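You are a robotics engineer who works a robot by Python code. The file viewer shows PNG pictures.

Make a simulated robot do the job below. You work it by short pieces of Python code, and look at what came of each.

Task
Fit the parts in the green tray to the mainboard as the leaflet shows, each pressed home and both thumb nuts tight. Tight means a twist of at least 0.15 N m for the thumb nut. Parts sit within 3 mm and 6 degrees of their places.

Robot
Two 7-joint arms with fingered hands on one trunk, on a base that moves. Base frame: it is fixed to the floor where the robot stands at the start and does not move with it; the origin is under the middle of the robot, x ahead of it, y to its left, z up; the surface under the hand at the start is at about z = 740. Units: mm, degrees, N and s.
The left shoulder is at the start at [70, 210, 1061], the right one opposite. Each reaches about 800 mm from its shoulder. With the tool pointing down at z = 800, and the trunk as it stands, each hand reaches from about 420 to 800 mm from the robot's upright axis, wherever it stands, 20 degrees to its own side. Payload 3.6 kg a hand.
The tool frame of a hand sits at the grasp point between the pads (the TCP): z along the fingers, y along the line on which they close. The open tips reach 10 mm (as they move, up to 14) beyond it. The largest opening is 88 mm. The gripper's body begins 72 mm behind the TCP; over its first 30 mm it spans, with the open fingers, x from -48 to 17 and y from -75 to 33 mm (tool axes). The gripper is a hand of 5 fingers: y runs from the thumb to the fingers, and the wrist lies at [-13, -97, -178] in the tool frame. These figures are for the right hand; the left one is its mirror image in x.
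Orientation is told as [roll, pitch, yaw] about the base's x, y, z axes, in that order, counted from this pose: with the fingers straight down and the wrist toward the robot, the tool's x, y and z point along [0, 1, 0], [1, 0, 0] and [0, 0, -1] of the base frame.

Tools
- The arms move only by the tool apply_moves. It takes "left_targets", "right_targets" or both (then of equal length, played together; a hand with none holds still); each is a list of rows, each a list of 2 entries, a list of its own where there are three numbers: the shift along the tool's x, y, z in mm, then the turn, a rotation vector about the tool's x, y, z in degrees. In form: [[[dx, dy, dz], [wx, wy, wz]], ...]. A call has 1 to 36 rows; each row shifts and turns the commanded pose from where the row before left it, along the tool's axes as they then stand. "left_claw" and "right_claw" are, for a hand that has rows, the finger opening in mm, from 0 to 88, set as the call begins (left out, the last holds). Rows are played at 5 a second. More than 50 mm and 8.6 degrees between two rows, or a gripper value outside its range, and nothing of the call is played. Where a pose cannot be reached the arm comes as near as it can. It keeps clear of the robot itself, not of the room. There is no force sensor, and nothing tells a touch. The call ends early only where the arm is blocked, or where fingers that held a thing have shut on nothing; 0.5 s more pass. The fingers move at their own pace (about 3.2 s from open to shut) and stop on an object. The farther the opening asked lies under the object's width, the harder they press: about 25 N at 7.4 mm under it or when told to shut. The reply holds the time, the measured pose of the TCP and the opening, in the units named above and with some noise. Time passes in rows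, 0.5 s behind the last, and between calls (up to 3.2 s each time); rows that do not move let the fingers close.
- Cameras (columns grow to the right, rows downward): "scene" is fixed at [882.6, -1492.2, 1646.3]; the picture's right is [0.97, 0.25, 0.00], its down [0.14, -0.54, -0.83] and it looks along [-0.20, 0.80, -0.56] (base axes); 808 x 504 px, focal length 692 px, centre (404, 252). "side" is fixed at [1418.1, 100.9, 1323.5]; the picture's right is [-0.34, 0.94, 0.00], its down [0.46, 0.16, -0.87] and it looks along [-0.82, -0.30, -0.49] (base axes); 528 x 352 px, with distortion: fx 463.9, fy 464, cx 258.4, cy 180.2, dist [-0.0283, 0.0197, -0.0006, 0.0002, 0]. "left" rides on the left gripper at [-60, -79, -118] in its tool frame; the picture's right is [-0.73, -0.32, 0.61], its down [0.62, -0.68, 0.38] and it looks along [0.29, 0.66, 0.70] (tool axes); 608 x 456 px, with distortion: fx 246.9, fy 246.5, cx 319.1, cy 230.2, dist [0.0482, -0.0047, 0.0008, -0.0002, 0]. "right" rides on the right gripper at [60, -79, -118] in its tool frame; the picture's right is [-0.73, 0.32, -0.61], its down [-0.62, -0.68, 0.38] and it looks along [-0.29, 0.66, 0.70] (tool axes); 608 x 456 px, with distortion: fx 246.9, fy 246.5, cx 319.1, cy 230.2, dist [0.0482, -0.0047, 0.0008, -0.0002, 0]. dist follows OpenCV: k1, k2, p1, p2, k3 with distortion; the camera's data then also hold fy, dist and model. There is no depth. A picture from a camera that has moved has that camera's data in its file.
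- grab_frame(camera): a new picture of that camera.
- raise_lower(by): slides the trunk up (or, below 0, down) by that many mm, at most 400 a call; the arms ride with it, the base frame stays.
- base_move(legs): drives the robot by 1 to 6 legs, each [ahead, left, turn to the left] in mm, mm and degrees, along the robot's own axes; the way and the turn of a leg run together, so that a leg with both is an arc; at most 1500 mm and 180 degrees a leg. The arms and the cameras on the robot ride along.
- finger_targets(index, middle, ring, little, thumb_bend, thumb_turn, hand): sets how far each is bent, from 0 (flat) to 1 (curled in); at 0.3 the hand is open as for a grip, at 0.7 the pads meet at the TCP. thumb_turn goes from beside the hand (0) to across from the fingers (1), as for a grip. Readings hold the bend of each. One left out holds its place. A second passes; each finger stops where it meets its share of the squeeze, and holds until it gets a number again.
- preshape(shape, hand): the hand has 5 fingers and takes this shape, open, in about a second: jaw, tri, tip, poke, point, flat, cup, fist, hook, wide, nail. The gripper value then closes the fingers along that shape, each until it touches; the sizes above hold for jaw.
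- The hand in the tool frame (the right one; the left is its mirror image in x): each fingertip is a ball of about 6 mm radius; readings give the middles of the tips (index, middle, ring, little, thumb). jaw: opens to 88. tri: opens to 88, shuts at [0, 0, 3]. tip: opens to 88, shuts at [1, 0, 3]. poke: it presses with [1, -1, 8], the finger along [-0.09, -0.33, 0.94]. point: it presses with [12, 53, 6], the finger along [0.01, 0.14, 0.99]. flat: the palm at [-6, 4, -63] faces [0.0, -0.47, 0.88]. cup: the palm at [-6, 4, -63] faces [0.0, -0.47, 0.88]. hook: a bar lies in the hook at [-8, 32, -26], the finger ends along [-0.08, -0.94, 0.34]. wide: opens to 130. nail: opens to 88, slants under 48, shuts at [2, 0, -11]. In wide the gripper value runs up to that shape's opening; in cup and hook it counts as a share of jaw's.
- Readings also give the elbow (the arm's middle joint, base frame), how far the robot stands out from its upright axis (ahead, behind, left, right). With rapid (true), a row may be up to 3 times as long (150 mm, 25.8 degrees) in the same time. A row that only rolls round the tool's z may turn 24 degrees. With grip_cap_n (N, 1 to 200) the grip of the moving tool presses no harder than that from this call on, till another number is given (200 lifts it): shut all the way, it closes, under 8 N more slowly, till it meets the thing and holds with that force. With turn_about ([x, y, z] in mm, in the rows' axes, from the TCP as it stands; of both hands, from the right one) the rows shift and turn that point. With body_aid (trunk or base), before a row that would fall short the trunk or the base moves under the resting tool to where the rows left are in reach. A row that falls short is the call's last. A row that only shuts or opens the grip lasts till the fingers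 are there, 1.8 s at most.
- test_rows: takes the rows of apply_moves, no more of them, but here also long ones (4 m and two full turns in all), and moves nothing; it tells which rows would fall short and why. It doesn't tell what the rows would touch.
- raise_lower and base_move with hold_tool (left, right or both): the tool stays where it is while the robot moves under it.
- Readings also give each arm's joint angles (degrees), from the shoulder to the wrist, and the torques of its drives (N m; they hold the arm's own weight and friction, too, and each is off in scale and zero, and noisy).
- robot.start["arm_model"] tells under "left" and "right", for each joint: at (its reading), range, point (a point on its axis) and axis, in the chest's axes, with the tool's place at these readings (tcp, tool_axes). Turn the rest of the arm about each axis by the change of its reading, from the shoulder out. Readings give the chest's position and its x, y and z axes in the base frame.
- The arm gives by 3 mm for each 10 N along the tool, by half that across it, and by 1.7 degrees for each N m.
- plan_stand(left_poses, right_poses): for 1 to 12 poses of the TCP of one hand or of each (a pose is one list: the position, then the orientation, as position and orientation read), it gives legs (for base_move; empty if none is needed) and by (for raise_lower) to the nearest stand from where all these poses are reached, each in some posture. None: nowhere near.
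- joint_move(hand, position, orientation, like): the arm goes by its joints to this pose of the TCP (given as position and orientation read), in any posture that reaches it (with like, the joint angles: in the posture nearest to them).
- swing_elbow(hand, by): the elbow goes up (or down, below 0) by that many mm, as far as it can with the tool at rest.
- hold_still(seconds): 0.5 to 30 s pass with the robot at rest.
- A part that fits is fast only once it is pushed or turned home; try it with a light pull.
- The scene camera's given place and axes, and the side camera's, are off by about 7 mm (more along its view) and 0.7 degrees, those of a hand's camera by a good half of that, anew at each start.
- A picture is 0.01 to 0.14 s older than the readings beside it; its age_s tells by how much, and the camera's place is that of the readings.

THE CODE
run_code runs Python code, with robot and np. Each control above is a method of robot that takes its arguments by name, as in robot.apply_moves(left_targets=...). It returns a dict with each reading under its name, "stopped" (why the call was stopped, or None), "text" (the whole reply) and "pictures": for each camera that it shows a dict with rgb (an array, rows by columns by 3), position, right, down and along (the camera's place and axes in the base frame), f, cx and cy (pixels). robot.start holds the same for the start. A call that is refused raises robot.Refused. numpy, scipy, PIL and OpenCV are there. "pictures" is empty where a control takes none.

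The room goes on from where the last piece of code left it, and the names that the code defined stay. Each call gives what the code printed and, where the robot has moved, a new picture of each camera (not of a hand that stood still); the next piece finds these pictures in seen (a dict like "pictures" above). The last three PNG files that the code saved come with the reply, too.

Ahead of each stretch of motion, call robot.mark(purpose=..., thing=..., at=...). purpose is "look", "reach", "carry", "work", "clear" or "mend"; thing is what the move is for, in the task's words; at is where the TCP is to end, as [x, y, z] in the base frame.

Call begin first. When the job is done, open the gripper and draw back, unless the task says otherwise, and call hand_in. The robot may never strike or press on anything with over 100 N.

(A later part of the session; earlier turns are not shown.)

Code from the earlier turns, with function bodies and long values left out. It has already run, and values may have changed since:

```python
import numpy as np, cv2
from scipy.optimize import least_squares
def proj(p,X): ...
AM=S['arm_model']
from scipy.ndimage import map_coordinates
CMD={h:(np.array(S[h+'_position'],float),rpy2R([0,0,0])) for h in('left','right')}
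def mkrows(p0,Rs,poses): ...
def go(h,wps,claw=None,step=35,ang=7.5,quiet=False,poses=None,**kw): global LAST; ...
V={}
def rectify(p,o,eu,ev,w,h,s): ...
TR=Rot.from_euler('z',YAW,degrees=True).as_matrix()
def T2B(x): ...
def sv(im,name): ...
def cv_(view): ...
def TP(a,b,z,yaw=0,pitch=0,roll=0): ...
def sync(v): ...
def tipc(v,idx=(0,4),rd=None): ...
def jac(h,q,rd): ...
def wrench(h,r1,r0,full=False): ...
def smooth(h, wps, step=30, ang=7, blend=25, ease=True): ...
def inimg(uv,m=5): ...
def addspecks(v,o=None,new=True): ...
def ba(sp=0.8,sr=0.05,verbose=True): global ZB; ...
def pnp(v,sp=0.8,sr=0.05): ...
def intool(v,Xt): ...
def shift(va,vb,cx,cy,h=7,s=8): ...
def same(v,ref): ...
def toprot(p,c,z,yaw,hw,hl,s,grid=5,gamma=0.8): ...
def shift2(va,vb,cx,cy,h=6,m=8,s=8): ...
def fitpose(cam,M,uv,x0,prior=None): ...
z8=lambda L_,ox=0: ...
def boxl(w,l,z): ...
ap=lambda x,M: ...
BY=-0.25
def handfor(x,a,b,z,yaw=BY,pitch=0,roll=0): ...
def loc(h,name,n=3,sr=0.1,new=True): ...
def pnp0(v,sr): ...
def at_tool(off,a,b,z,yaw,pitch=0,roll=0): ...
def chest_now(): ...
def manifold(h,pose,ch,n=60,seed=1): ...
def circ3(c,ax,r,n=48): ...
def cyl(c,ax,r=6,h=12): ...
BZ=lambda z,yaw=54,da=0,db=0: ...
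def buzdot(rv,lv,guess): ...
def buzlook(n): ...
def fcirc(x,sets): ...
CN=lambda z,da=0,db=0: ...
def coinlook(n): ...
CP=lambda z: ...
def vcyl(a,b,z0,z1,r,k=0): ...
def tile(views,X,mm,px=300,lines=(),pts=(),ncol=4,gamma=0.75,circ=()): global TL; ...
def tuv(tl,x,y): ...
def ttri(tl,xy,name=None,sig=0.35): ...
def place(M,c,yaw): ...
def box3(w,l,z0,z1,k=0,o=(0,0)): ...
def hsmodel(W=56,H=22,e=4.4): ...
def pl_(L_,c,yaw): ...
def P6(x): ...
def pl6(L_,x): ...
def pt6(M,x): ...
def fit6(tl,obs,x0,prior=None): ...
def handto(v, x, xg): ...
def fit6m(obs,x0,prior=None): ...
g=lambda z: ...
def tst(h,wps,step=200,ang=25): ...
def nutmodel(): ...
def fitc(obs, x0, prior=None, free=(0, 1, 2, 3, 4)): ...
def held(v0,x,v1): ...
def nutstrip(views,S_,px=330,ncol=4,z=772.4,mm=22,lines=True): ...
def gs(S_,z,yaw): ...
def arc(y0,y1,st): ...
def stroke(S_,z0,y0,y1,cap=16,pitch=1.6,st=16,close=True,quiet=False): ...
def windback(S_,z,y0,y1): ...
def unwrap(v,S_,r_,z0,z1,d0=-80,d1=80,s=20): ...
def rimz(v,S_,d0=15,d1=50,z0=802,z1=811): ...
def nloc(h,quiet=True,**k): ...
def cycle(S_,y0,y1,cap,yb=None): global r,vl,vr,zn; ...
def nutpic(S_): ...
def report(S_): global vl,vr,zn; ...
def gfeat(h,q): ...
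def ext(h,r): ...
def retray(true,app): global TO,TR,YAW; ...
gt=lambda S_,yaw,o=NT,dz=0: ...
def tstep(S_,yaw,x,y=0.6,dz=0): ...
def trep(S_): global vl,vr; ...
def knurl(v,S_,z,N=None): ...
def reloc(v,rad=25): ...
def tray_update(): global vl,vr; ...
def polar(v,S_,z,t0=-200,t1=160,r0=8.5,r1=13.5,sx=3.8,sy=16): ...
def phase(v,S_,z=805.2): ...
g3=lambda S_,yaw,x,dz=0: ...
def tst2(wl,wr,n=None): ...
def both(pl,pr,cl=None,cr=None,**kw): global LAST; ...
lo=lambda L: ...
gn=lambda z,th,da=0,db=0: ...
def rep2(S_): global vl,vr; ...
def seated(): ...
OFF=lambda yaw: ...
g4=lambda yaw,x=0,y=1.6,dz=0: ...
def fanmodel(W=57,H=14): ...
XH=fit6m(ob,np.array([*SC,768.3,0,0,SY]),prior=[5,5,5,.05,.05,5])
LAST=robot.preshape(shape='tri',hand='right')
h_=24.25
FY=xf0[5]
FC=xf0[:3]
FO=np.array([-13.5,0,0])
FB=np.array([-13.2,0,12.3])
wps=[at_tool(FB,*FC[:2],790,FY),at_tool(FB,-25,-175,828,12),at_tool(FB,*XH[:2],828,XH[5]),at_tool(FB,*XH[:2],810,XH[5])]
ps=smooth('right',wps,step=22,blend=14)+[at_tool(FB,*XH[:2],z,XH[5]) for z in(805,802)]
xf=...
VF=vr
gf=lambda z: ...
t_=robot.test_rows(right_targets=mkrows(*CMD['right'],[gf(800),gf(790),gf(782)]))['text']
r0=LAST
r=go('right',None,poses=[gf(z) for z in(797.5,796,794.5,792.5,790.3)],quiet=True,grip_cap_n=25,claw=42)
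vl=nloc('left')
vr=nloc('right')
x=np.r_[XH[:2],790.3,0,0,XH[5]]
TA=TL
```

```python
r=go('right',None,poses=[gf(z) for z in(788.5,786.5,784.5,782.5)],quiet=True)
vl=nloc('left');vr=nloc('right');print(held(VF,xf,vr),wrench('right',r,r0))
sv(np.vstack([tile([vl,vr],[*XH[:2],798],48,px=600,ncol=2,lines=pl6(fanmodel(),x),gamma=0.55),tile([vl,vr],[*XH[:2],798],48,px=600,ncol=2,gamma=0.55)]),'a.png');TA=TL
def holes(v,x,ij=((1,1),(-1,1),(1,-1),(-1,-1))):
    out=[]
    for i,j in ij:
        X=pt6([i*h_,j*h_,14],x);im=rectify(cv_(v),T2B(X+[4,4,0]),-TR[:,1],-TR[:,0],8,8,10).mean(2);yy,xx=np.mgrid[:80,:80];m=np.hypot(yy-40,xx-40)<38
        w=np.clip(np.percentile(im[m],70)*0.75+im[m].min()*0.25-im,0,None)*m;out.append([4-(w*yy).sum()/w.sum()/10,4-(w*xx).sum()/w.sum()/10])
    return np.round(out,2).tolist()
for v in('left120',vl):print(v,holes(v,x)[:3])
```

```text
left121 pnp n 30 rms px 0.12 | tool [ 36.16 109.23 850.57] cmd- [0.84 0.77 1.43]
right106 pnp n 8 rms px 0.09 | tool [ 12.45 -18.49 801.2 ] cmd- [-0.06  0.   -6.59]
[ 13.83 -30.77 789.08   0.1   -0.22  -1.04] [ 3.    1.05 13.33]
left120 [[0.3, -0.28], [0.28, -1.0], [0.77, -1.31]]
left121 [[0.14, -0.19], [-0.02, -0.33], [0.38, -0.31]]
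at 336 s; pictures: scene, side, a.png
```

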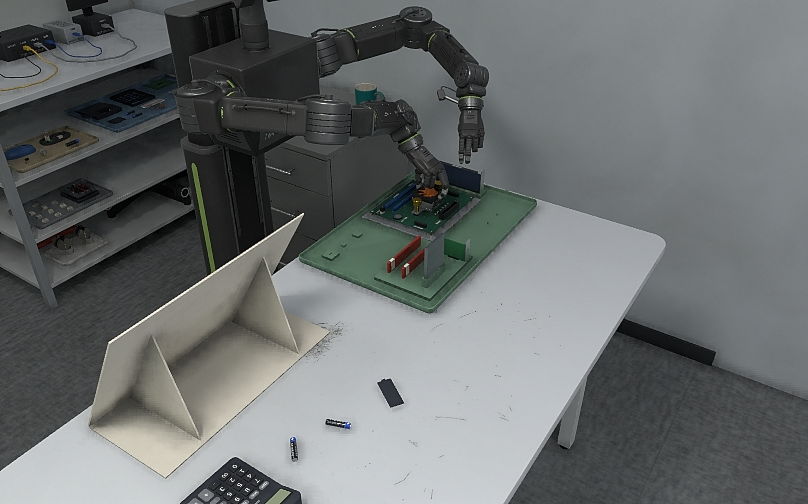

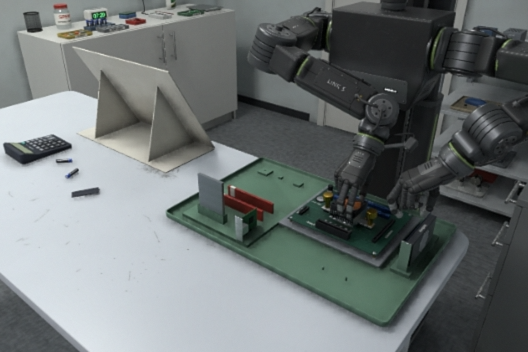

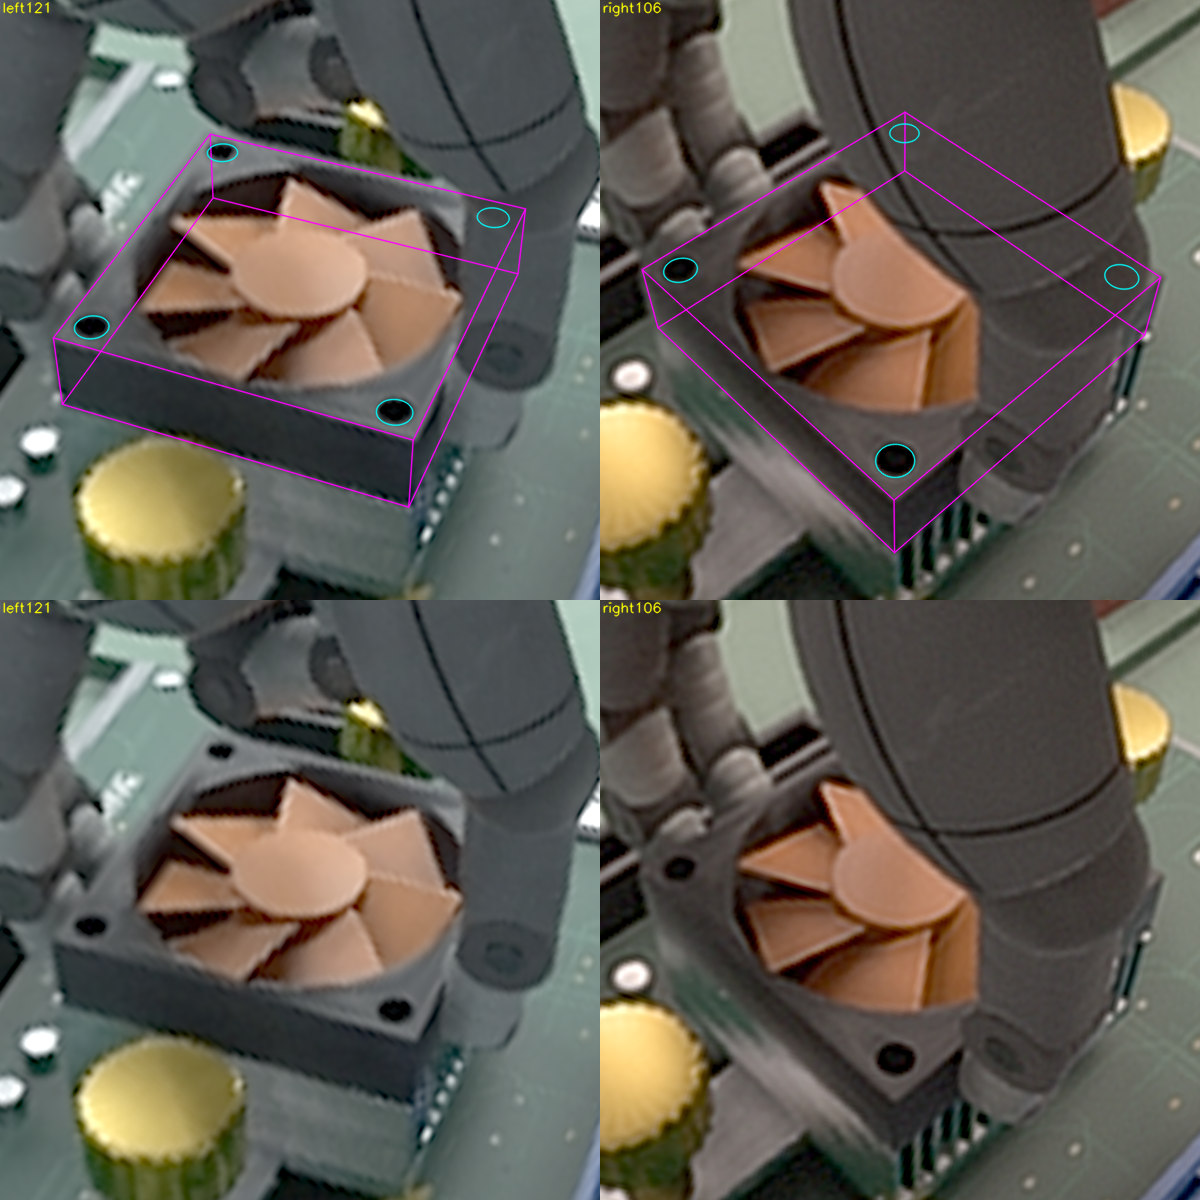

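```python
r=go('right',None,poses=[gf(z) for z in(786,790,793.3)],quiet=True)
vl=nloc('left');vr=nloc('right');print(held(VF,xf,vr),wrench('right',r,r0));print(holes(vl,x)[:3])
sv(tile([vl,vr],[*XH[:2],798],48,px=600,ncol=2,lines=pl6(fanmodel(),x),gamma=0.55),'a.png')
```

```text
left122 pnp n 27 rms px 0.10 | tool [ 37.6  109.78 850.03] cmd- [-0.6   0.22  1.97]
right107 pnp n 8 rms px 0.08 | tool [ 12.34 -18.63 803.01] cmd- [0.05 0.14 2.39]
[ 13.67 -30.93 790.91  -0.02   0.03  -0.99] [ 3.92  0.97 -5.96]
[[0.25, -0.12], [0.08, -0.45], [0.28, -0.22]]
at 337 s; pictures: scene, side, a.png
```

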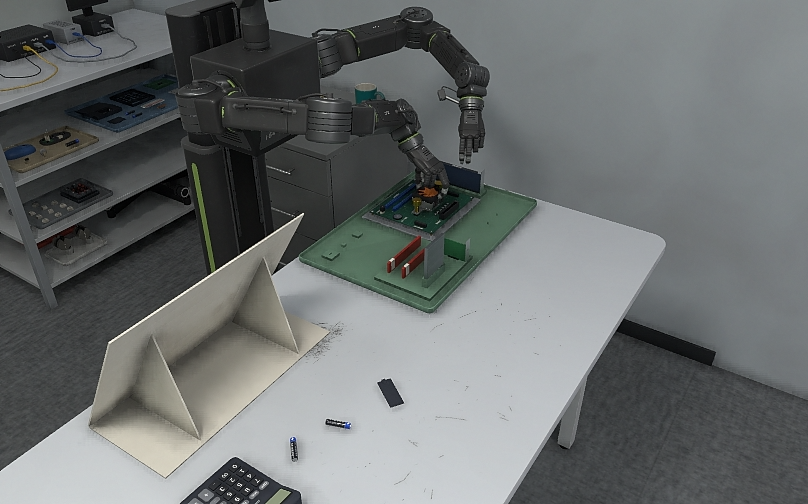

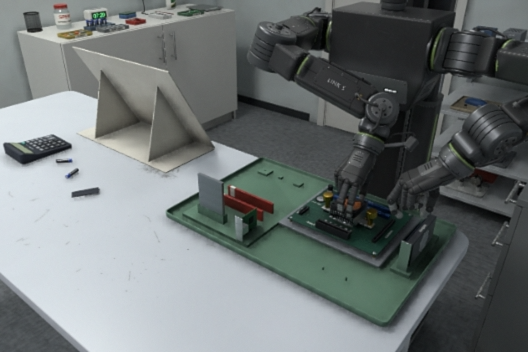

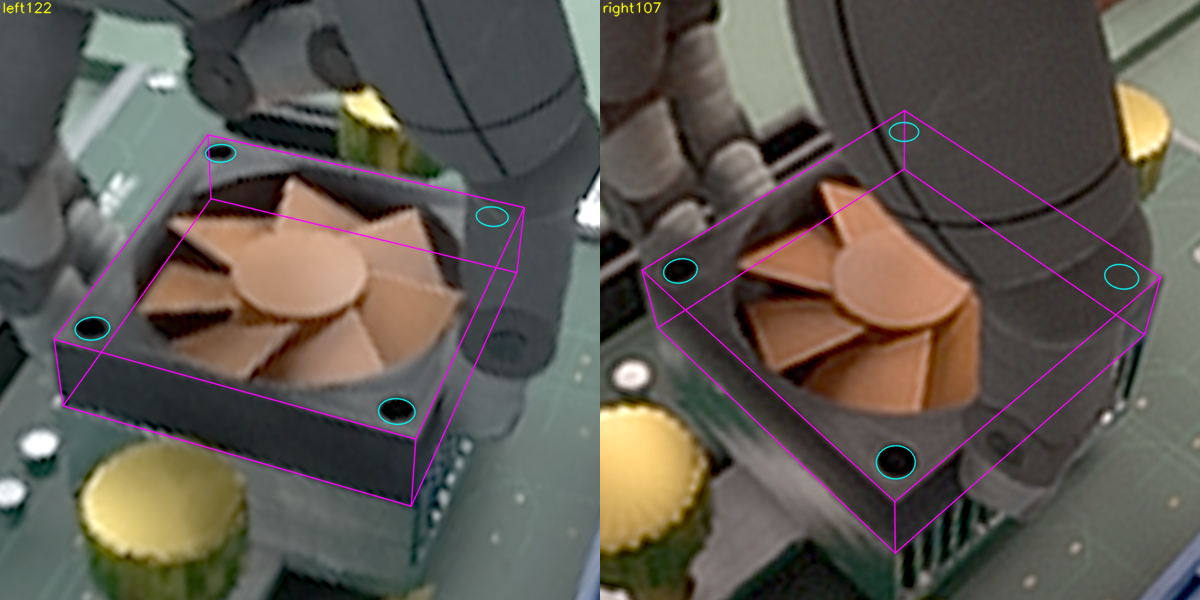

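```python
sv(tile(['left1','left94','left115','left99','left116','right77'],[98,-245,765],85,px=500,ncol=3),'a.png');TA=TL
sv(tile(['left1','left46','left37','left116','right25','right103'],[-55,-31,766],85,px=500,ncol=3),'b.png');TB=TL
```

```text
at 337 s; pictures: a.png, b.png
```

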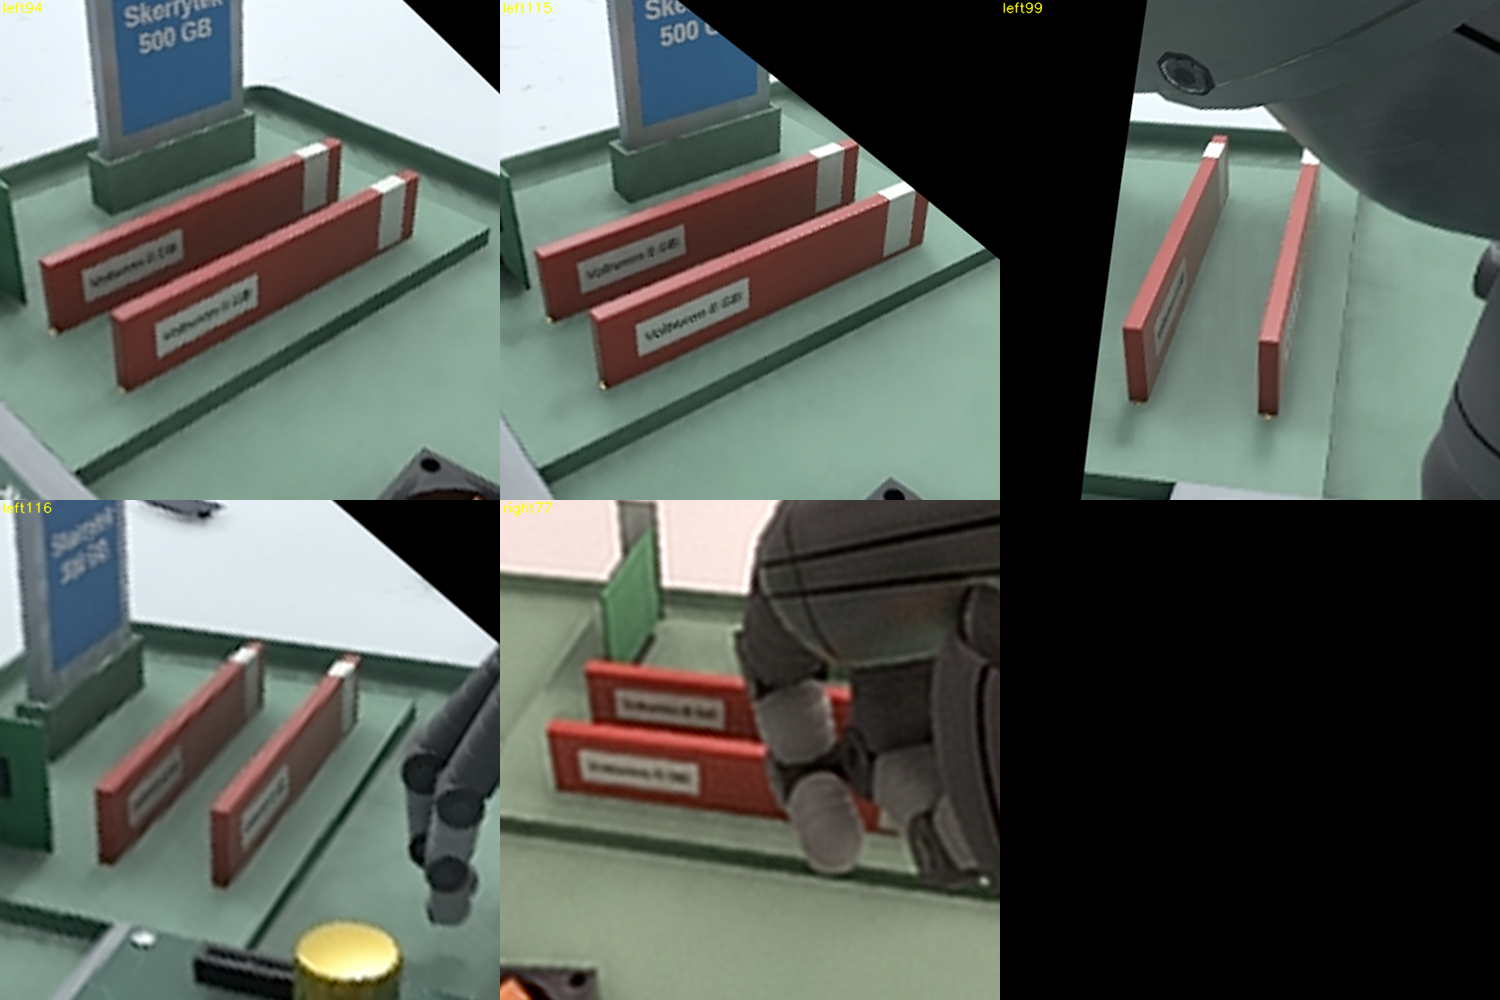

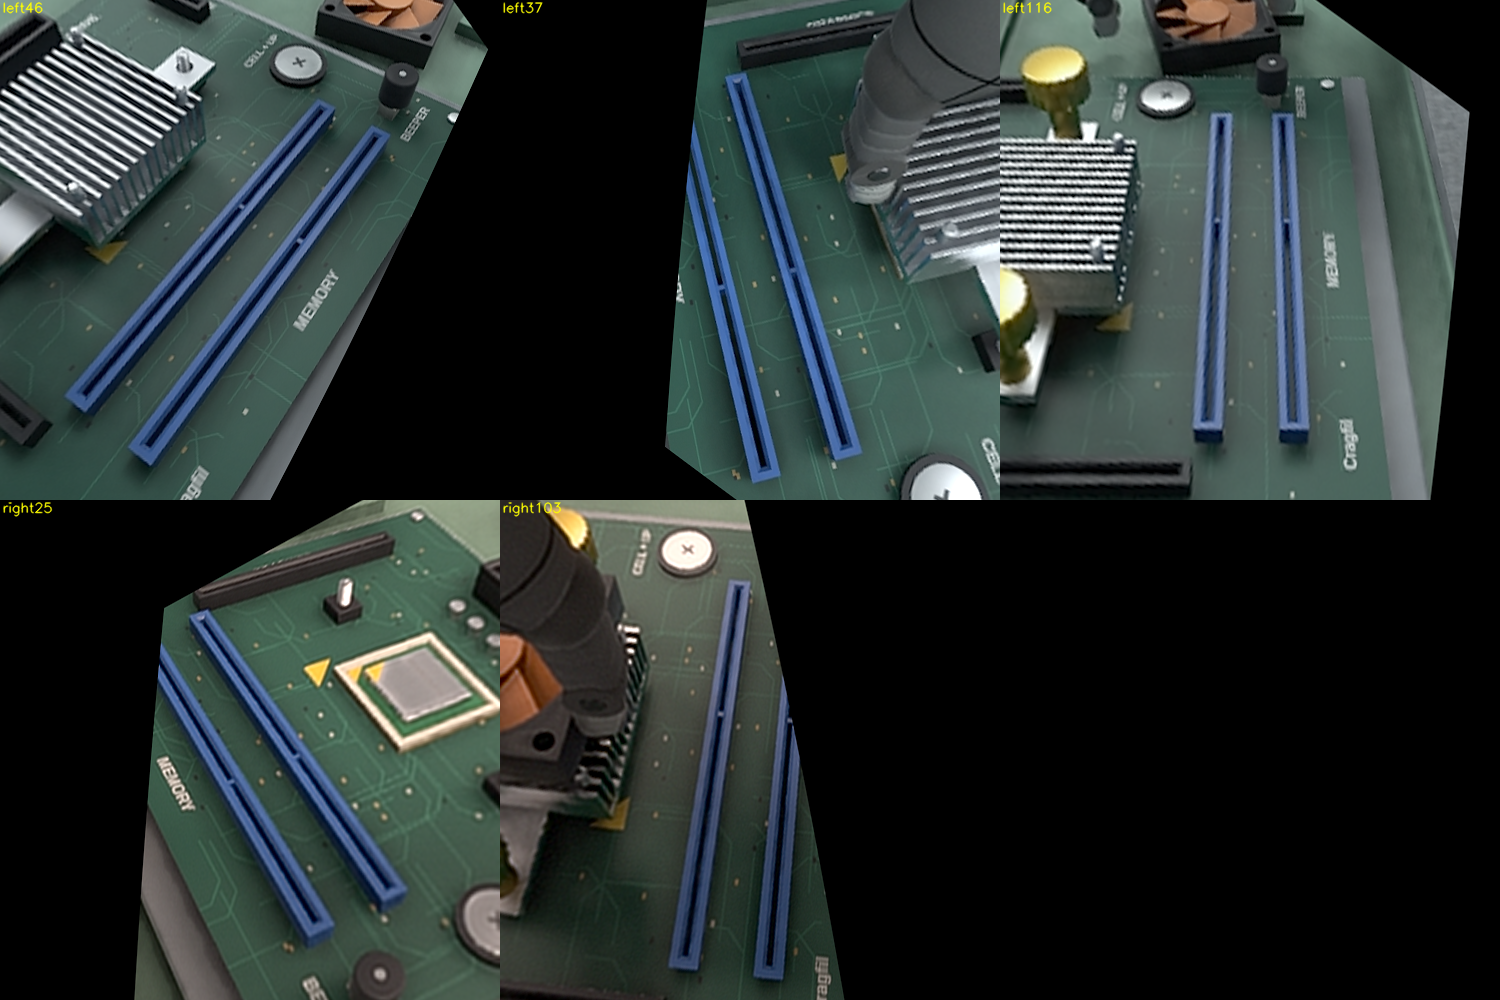

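```python
print('near module');ttri(TA,[(120,321),(600,320),(1279,341),(221,814),(548,731)]);ttri(TA,[(110,311),(589,311),(1259,341),(210,809)]);ttri(TA,[(419,176),(360,657)]);ttri(TA,[(123,388),(603,385),(1268,415),(220,885)])
print('far module');ttri(TA,[(47,268),(544,259),(1143,329),(107,794),(587,668)]);ttri(TA,[(38,259),(534,250),(1122,328),(96,789)]);ttri(TA,[(342,143),(858,143),(1227,137),(264,646)]);ttri(TA,[(53,330),(551,319),(1138,402),(107,862)])
print('slots');ttri(TB,[(241,206),(793,270),(1217,221),(297,757),(721,714)]);ttri(TB,[(300,241),(721,288),(1287,221),(231,783),(790,721)])
ttri(TB,[(66,397),(746,72),(1194,427),(205,608),(669,967)]);ttri(TB,[(335,107),(836,460),(1232,113),(387,902),(751,582)]);ttri(TB,[(389,135),(755,484),(1293,113),(314,937)]);ttri(TB,[(150,465),(1308,427),(782,979)])
```

```text
near module
None [  81.01 -180.58  776.14] [[0.3, 0.0], [-0.2, 0.6], [0.1, 1.6], [0.5, -0.9], [0.2, -0.1]]
None [  85.49 -179.98  777.  ] [[0.3, 0.6], [0.1, 0.1], [-0.7, 0.3], [-0.1, -0.1]]
None [  79.83 -311.72  776.96] [[0.0, 0.1], [-0.0, -0.0]]
None [  82.54 -179.88  751.19] [[0.0, 0.3], [-0.0, -0.1], [-0.6, 0.0], [0.1, 0.2]]
far module
None [ 118.68 -180.4   776.16] [[0.3, -0.3], [-0.5, 0.2], [-0.2, 1.9], [0.1, -0.7], [-0.7, 0.2]]
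None [ 123.14 -179.68  777.  ] [[0.4, 0.3], [0.1, 0.2], [-0.5, -0.2], [-0.4, -0.0]]
None [ 118.02 -311.68  776.69] [[0.0, 0.6], [0.6, 0.8], [-0.7, 0.3], [-0.3, -0.4]]
None [ 120.58 -180.01  751.12] [[0.4, 0.1], [-0.3, 0.1], [-1.0, 0.1], [0.1, 0.3]]
slots
None [-43.43 -42.42 768.54] [[0.3, 0.1], [0.4, 0.2], [-0.2, -0.0], [-0.3, -0.2], [0.3, -0.7]]
None [-67.66 -42.4  768.31] [[0.0, 0.0], [0.1, 0.2], [-0.3, 0.2], [-0.3, -0.1], [0.2, 0.1]]
None [-39.56  39.56 770.57] [[-1.2, -0.5], [-0.3, 1.6], [0.1, 0.3], [1.0, 1.0], [0.3, 0.4]]
None [ -47.6  -100.55  769.84] [[0.1, 0.0], [1.2, 0.1], [-0.3, 0.2], [-1.4, -0.1], [0.6, -1.2]]
None [ -71.23 -100.59  769.62] [[-0.3, -0.8], [0.4, 0.2], [-1.0, 0.7], [-1.8, 0.3]]
None [-71.19  39.59 770.92] [[-0.5, -0.3], [0.3, 0.1], [0.1, 0.1]]
at 337 s; pictures: none, as the robot has not moved
```

```python
def edgefit(views,model,x0,prior,sr=(1.5,0.9,0.6),thr=0.06,verbose=True):
    # model(x) -> list of segments (P,Q) in tray coords
    x=np.array(x0,float);x0=x.copy();cams={v:cv_(v) for v in views};LG={v:np.log(V[v]['rgbf'].clip(0,255)+10) for v in views}
    for rng in sr:
        M=[]
        for v in views:
            c=cams[v]
            for k,(P,Q) in enumerate(model(x)):
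                n=int(np.clip(np.linalg.norm(Q-P)/3,3,14));t=np.linspace(0.18,0.82,n) if n<6 else np.linspace(0.04,0.96,n);X=T2B(P+np.outer(t,Q-P));uv=proj(c,X);d=proj(c,X+(TR@(Q-P))*1e-3)-uv;d/=np.linalg.norm(d,axis=1)[:,None];nn=np.c_[-d[:,1],d[:,0]]
                for i in range(n):
                    dep=(X[i]-c['position'])@c['along']
                    if not inimg(uv[i],6) or dep<0.45*np.linalg.norm(X[i]-c['position']):continue
                    w=max(1.3,rng*247/dep);s=np.arange(-w-0.6,w+0.61,0.1);S_=uv[i]+s[:,None,None]*nn[i]+np.array([-1,-.5,0,.5,1])[None,:,None]*d[i]
                    g_=np.stack([map_coordinates(LG[v][...,ch],[S_[...,1],S_[...,0]],order=1).mean(1) for ch in range(3)],1);G=np.linalg.norm(g_[10:]-g_[:-10],axis=1);j=G.argmax()
                    if G[j]>thr and 0<j<len(G)-1:
                        ww=np.clip(G-0.7*G[j],0,None)*(np.abs(np.arange(len(G))-j)<10);M.append((v,k,t[i],uv[i]+nn[i]*(ww@s[5:-5])/ww.sum(),nn[i]))
        idx={v:[m for m in M if m[0]==v] for v in views};idx={v:(np.array([m[1] for m in L]),np.array([m[2] for m in L]),np.array([m[3] for m in L]),np.array([m[4] for m in L])) for v,L in idx.items() if L}
        def f(y):
            Sg=np.array(model(y));return np.r_[np.concatenate([((proj(cams[v],T2B(Sg[k,0]+t[:,None]*(Sg[k,1]-Sg[k,0])))-u)*nn).sum(1) for v,(k,t,u,nn) in idx.items()])/0.25,(y-x0)/np.array(prior)]
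        r_=least_squares(f,x,loss='cauchy',f_scale=1.2);x=r_.x
    if verbose:print('edgefit',x.round(2),'n',len(M),'med px %.2f'%(np.median(np.abs(r_.fun[:len(M)]))*0.25))
    return x
def rect(x):
    C=pt6(boxl(x[3],x[4],0),[x[0],x[1],x[2],0,0,x[5]]);return [(C[i],C[i+1]) for i in range(4)]
SV=['left46','left37','left116','right25','left34','left54','left62','left90','left104','left92','right103','left70']
S1=edgefit(SV,rect,[-43.4,-30.5,770.2,8,140.4,BY],[2,2,2,2,3,1]);S2=edgefit(SV,rect,[-67.6,-30.5,770.2,8,140.4,BY],[2,2,2,2,3,1])
RV=['left94','left115','left99','left104','left116','left90','left110','left46','left62','left34','right77']
M1=edgefit(RV,rect,[82.6,-245.9,777,6,132.5,-0.2],[2,2,2,2,3,1]);M2=edgefit(RV,rect,[120.6,-245.9,777,6,132.5,-0.2],[2,2,2,2,3,1])
def rl(x,k=0): return (T2B(pt6(boxl(x[3],x[4],0),[x[0],x[1],x[2],0,0,x[5]])),k)
L_=[rl(S1),rl(S2),rl([*S1[:3],3.5,135,S1[5]],1),rl([*S2[:3],3.5,135,S2[5]],1)]
sv(np.vstack([tile(['left46','left34','right103','left116'],[-55,34,770],20,px=350,lines=L_),tile(['left37','left34','left94','right25'],[-55,-96,770],20,px=350,lines=L_)]),'a.png')
L_=sum([pl6(box3(M[3],M[4],-25.5,0),[*M[:3],0,0,M[5]]) for M in(M1,M2)],[])
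sv(np.vstack([tile(['left110','left115','left99','left35'],[100,-183,764],30,px=350,lines=L_),tile(['left94','left115','left99','left90'],[100,-305,764],30,px=350,lines=L_)]),'b.png')
```

```text
edgefit [-43.5  -30.33 770.11   8.27 139.89  -0.22] n 381 med px 0.09
edgefit [-67.49 -30.23 770.06   8.22 139.83  -0.21] n 353 med px 0.09
edgefit [  83.04 -246.17  777.11    5.65  132.1    -0.06] n 311 med px 0.17
edgefit [ 120.54 -245.46  777.44    5.56  132.39   -0.14] n 315 med px 0.22
Traceback (most recent call last):
  File "code160", line 33, in <module>
    sv(np.vstack([tile(['left110','left115','left99','left35'],[100,-183,764],30,px=350,lines=L_),tile(['left94','left115','left99','left90'],[100,-305,764],30,px=350,lines=L_)]),'b.png')
       ~~~~~~~~~^^^^^^^^^^^^^^^^^^^^^^^^^^^^^^^^^^^^^^^^^^^^^^^^^^^^^^^^^^^^^^^^^^^^^^^^^^^^^^^^^^^^^^^^^^^^^^^^^^^^^^^^^^^^^^^^^^^^^^^^^^^^^^^^^^^^^^^^^^^^^^^^^^^^^^^^^^^^^^^^^^
ValueError: all the input array dimensions except for the concatenation axis must match exactly, but along dimension 1, the array at index 0 has size 1400 and the array at index 1 has size 1050
at 337 s; pictures: a.png
```

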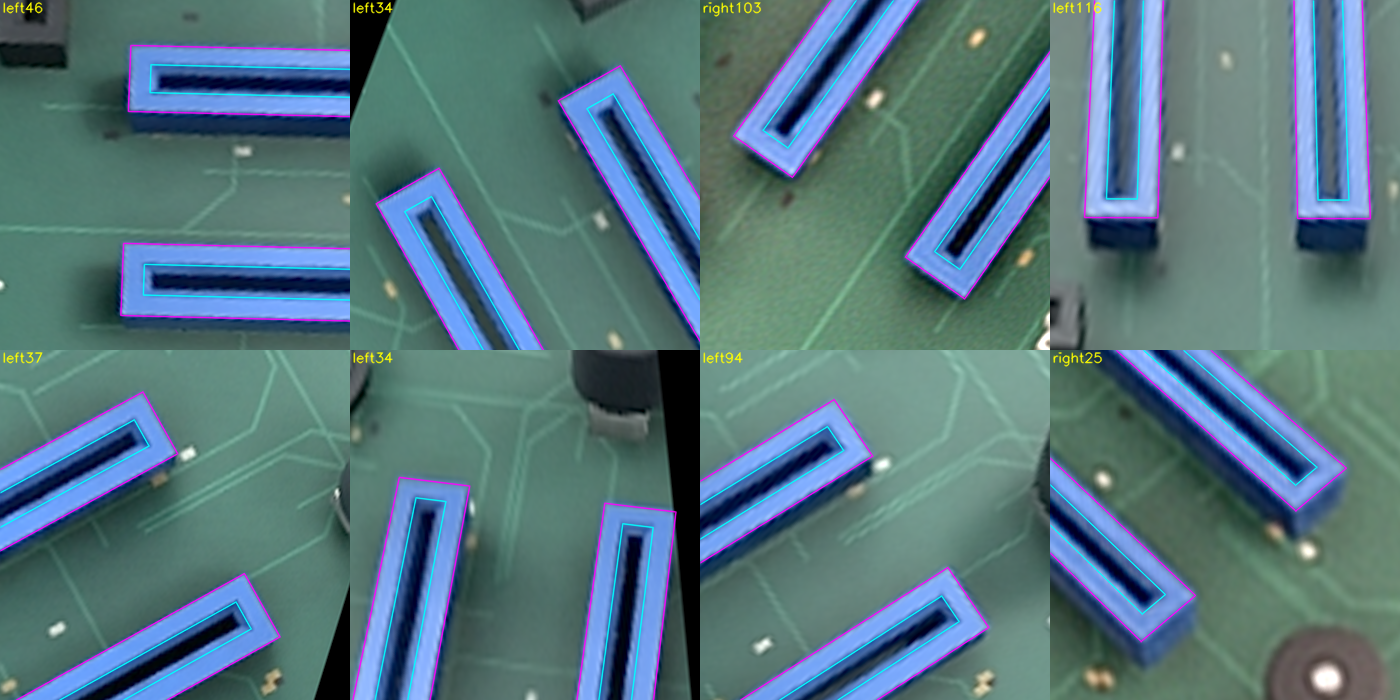

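```python
L_=sum([pl6(box3(6,133,-26,0),[*M[:3],0,0,M[5]]) for M in([82.8,-245.9,777.3,0,0,-0.15],[120.6,-245.9,777.3,0,0,-0.15])],[])
sv(np.vstack([tile(['left110','left115','left99','left35'],[100,-183,764],30,px=350,lines=L_),tile(['left94','left115','left99','left62'],[100,-305,764],30,px=350,lines=L_)]),'b.png')
sync(vl)
for h,first in(('right',[TP(12,-18,835,0)]),('left',[])):
  for a0,a1 in((82.8,-43.5),(120.6,-67.5)):
    ps=tst(h,first+[TP(a0,-246,830,0),TP(a0,-246,775,0),TP(a0,-246,845,0),TP(a1,-150,845,0),TP(a1,-30,845,0),TP(a1,-30,780,0)],step=40)
ch=chest_now()
for h,pp in(('right',(-43.5,-30,790)),('right',(-67.5,-30,790)),('right',(77,-31,855)),('left',(120,-246,775)),('left',(83,-246,775)),('left',(-67.5,-30,790))):
    qs=np.array(manifold(h,TP(*pp,0),ch,n=40));rg=np.array(AM[h]['range'])
    if len(qs):mg=np.minimum(qs-rg[:,0],rg[:,1]-qs).min(1);print(h,pp,len(qs),'best margin',mg.max().round(1),qs[mg.argmax()].round(0))
    else:print(h,pp,'none')
```

```text
20 rows: every row is in reach
23 rows: every row is in reach
22 rows: left hand would fall short: row 3, 4, 5, 6, 7, 8, 9, 10, 11 (row 3: the arm would meet the other arm; short by 16.0 mm and 3.0 degrees; the last pose is in reach with the trunk moved by 50.0 mm; with body_aid the robot looks for a place from which the rows are in reach)
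25 rows: left hand would fall short: row 4, 5, 6, 7, 8, 9, 10, 11, 12 (row 4: the arm would meet the other arm; short by 36.0 mm and 6.0 degrees; the last pose is in reach with the trunk moved by 50.0 mm; with body_aid the robot looks for a place from which the rows are in reach)
right (-43.5, -30, 790) 12 best margin 9.1 [ 108.  -13. -120.  105.   64.  -72.  127.]
right (-67.5, -30, 790) 11 best margin 6.2 [ 108.  -14. -118.  108.   64.  -75.  130.]
right (77, -31, 855) 11 best margin 15.7 [ 110.   -7. -117.   85. -107.   65.  -80.]
left (120, -246, 775) 15 best margin 18.8 [  95.   -1. -117.   79.   59.  -62.   96.]
left (83, -246, 775) 15 best margin 18.9 [ 103.   -4. -126.   89.   63.  -59.  108.]
left (-67.5, -30, 790) none
at 337 s; pictures: scene, side, b.png
```

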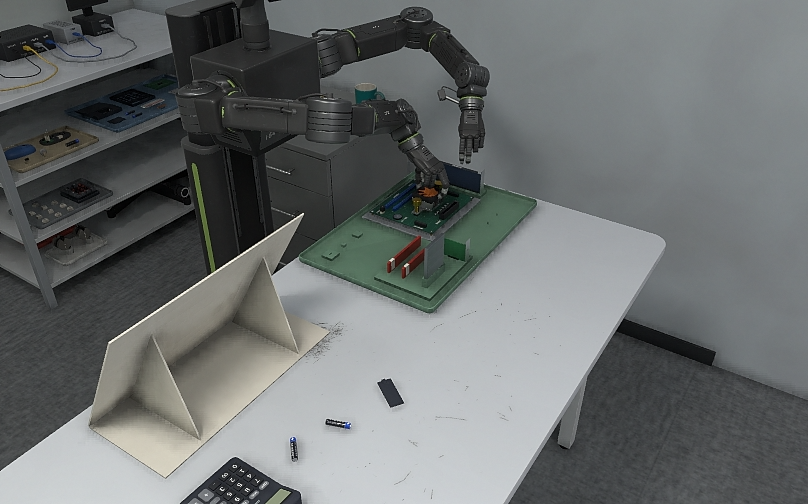

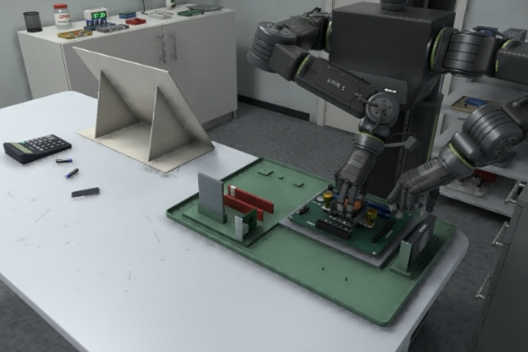

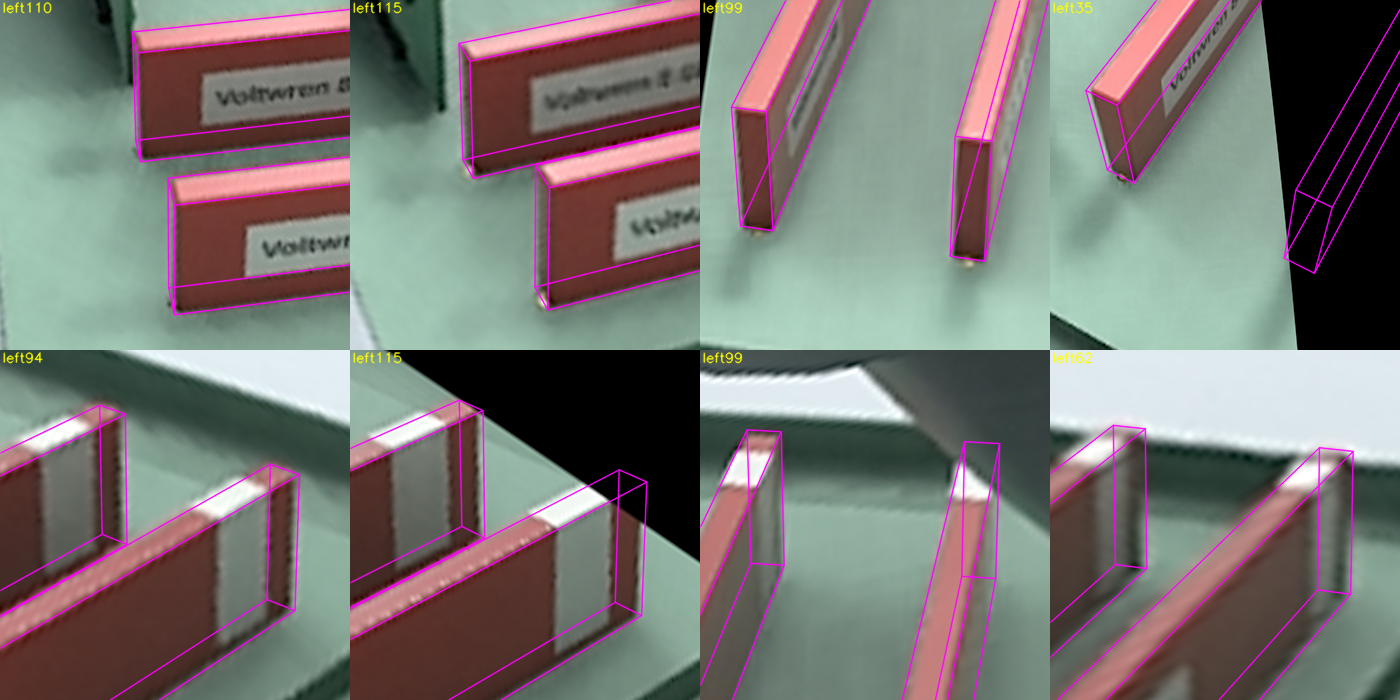

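```python
robot.mark(purpose='clear',thing='fan',at=gf(822)[0].round(0).tolist())
r=go('right',None,poses=[gf(791),gf(791.5),gf(796),gf(808),gf(820)],claw=66,grip_cap_n=200,quiet=True)
vl=nloc('left');vr=nloc('right');sync(vr);print(holes(vl,x))
M1=np.array([82.9,-246.0,777.3,0,0,-0.1]);M2=np.array([120.6,-245.8,777.3,0,0,-0.15])
wps=[TP(45,-130,838,0),TP(*M1[:2],825,0),TP(*M1[:2],803,0)]
robot.mark(purpose='reach',thing='memory module',at=TP(*M1[:2],773.3,0)[0].round(0).tolist())
r=go('right',None,poses=smooth('right',wps,step=24,blend=14)+[TP(*M1[:2],z,0) for z in(797,793)],claw=18,quiet=True)
vl=nloc('left');vr=nloc('right');print(r['right_fingertips'],r['right_joint angles'])
def rammodel(d=7): return box3(5.7,133,-26,0,0)+[(np.array([[0,66.3,-26],[0,66.3,-26-d],[0,-66.3,-26-d],[0,-66.3,-26]]),1)]
sv(tile([vl,vr],[*M1[:2],775],80,px=700,ncol=2,lines=pl6(rammodel(),M1),circ=tipc(vr,(0,1,4))),'a.png')
```

```text
left123 pnp n 29 rms px 0.14 | tool [ 36.91 109.53 850.43] cmd- [ 0.7   0.25 -0.4 ]
Traceback (most recent call last):
  File "code111", line 12, in nloc
    with contextlib.redirect_stdout(io.StringIO()) as f: loc(h,v,**k)
                                                         ~~~^^^^^^^^^
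  File "code45", line 8, in loc
    snap(h,name,n);k=addspecks(name,new=False)
    ~~~~^^^^^^^^^^
  File "code14", line 20, in snap
    if h=='right': p['raw']=p['rgbf'];p.update(sharp(p,0.9,20))
                                               ~~~~~^^^^^^^^^^
  File "code7", line 9, in sharp
    q=dict(p);q['rgbf']=rl(p.get('rgbf',p['rgb']),sig,it).clip(0,255);q['rgb']=q['rgbf'].astype(np.uint8);return q
                        ~~^^^^^^^^^^^^^^^^^^^^^^^^^^^^^^^
TypeError: rl() takes from 1 to 2 positional arguments but 3 were given
at 339 s; pictures: scene, right, side
```

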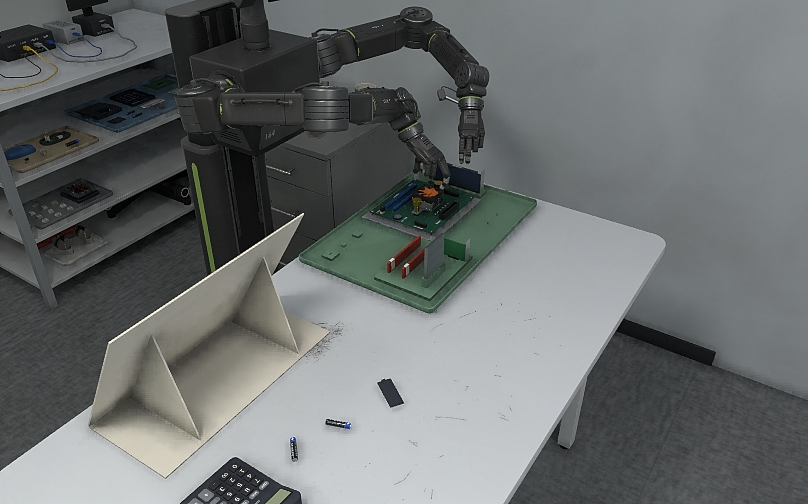

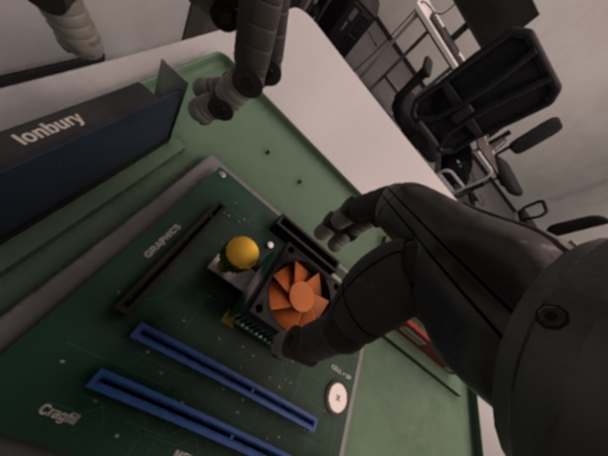

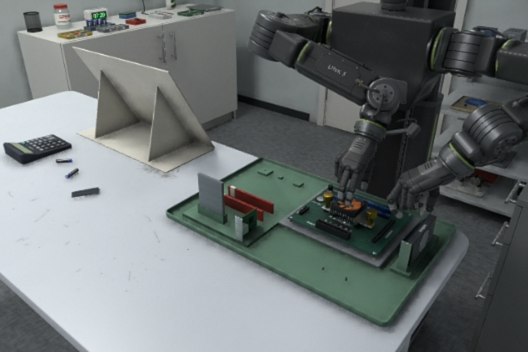

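```python
rline=rl
def rl(im,sig,it):
    y=np.asarray(im,np.float32)+2;u=y.copy()
    for i in range(it):u*=cv2.GaussianBlur(y/cv2.GaussianBlur(u,(0,0),sig),(0,0),sig)
    return u-2
vr=nloc('right');sync(vr);print(holes(vl,x))
M1=np.array([82.9,-246.0,777.3,0,0,-0.1]);M2=np.array([120.6,-245.8,777.3,0,0,-0.15])
wps=[TP(45,-130,838,0),TP(*M1[:2],825,0),TP(*M1[:2],803,0)]
robot.mark(purpose='reach',thing='memory module',at=TP(*M1[:2],773.3,0)[0].round(0).tolist())
r=go('right',None,poses=smooth('right',wps,step=24,blend=14)+[TP(*M1[:2],z,0) for z in(797,793)],claw=18,quiet=True)
vl=nloc('left');vr=nloc('right');print(r['right_fingertips'],r['right_joint angles'])
def rammodel(d=7): return box3(5.7,133,-26,0,0)+[(np.array([[0,66.3,-26],[0,66.3,-26-d],[0,-66.3,-26-d],[0,-66.3,-26]]),1)]
sv(tile([vl,vr],[*M1[:2],775],80,px=700,ncol=2,lines=pl6(rammodel(),M1),circ=tipc(vr,(0,1,4))),'a.png')
```

```text
right109 pnp n 12 rms px 0.08 | tool [ 11.94 -19.57 831.79] cmd- [0.46 1.09 0.32]
[[0.2, -0.27], [-0.03, -0.4], [0.26, -0.39], [0.12, -0.55]]
left124 pnp n 30 rms px 0.11 | tool [ 36.87 109.5  850.51] cmd- [ 0.74  0.29 -0.47]
few specks 1 | tool [  84.66 -246.13  795.  ] cmd- [-1.76  0.13 -2.  ]
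[[6.6, 14.3, 4.7], [-6.6, 15.2, 2.9], [-21.0, -6.2, -47.3], [-30.2, -6.7, -51.5], [0.1, -14.5, 2.6]] [101.8, 30.7, -120.2, 111.5, 49.4, -62.5, 97.2]
at 342 s; pictures: scene, right, side, a.png
```

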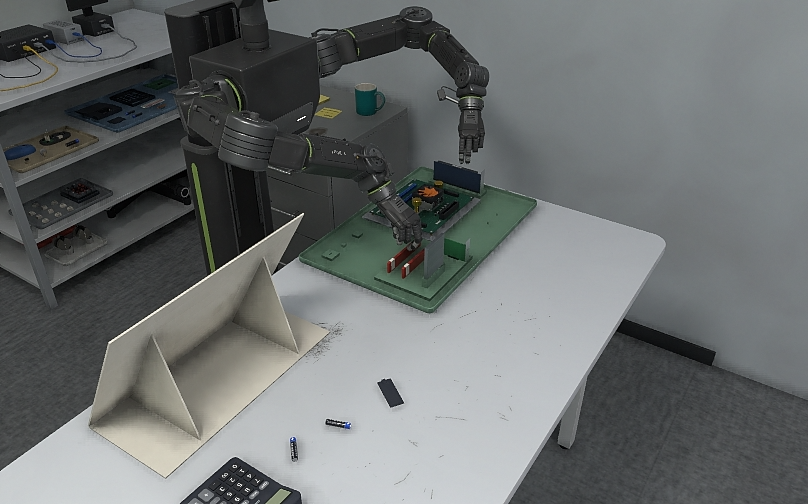

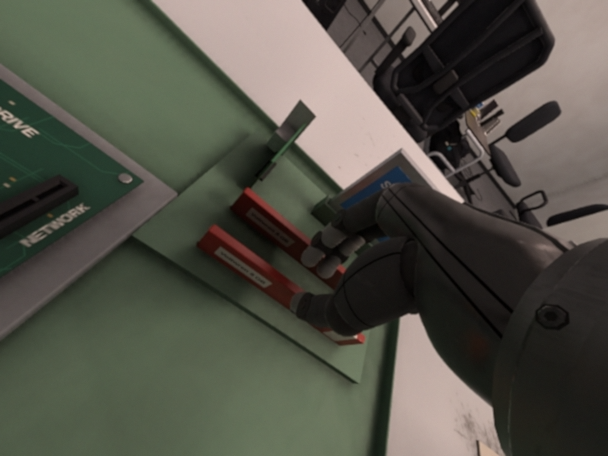

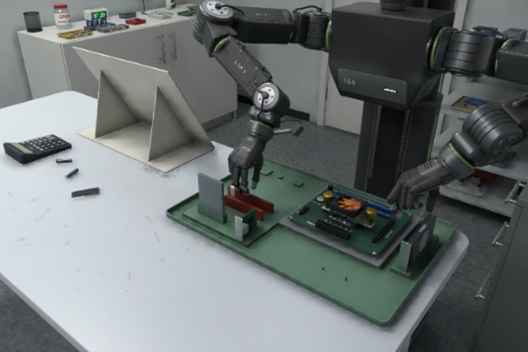

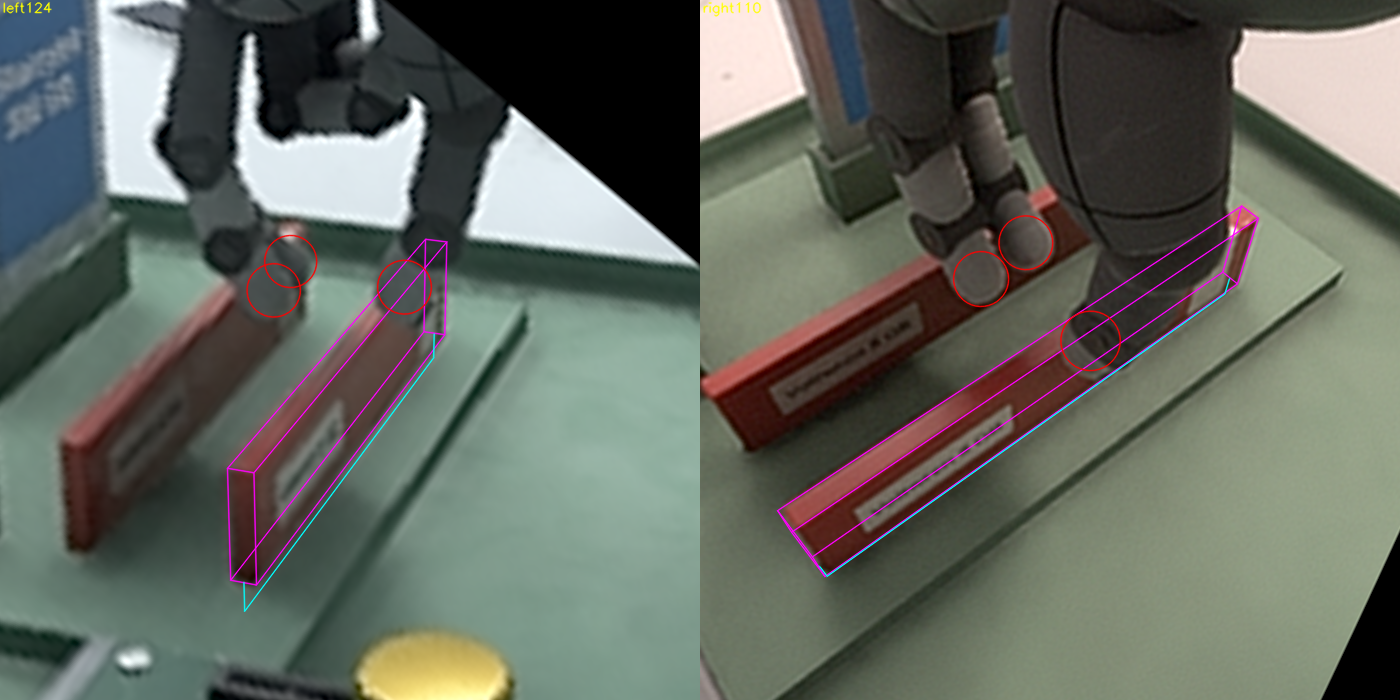

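```python
sync(vr);CMD['right']=(CMD['right'][0]+TR@[0.3,0,0],CMD['right'][1]);r0=LAST
r=go('right',None,poses=[TP(*M1[:2],z,0) for z in(790,783,777.5,774.8)],quiet=True)
vl=nloc('left');vr=nloc('right');a_=tile([vl,vr],[*M1[:2],775],40,px=500,ncol=2,lines=pl6(rammodel(),M1),circ=tipc(vr,(0,1,4)));r1=r
r=go('right',None,poses=[CMD['right']]*2,claw=0,grip_cap_n=20,quiet=True);print(r['right_finger_gap'],r['right_fingertips'],wrench('right',r,r1))
vl=nloc('left');vr=nloc('right')
sv(np.vstack([a_,tile([vl,vr],[*M1[:2],775],40,px=500,ncol=2,lines=pl6(rammodel(),M1),circ=tipc(vr,(0,1,4)))]),'a.png')
```

```text
left125 pnp n 28 rms px 0.13 | tool [ 36.85 109.56 850.71] cmd- [ 0.75  0.23 -0.68]
few specks 1 | tool [  82.05 -246.41  774.26] cmd- [0.85 0.41 0.54]
0.2 [[5.0, 6.7, 3.9], [-8.4, 5.7, 2.8], [-21.0, -7.1, -52.6], [-29.8, -6.5, -56.0], [0.1, -6.3, 2.3]] [ 1.72  1.02 -1.54]
left126 pnp n 28 rms px 0.11 | tool [ 36.88 109.45 850.53] cmd- [ 0.73  0.34 -0.5 ]
few specks 1 | tool [  82.2  -246.54  774.2 ] cmd- [0.7  0.54 0.6 ]
at 345 s; pictures: scene, right, side, a.png
```

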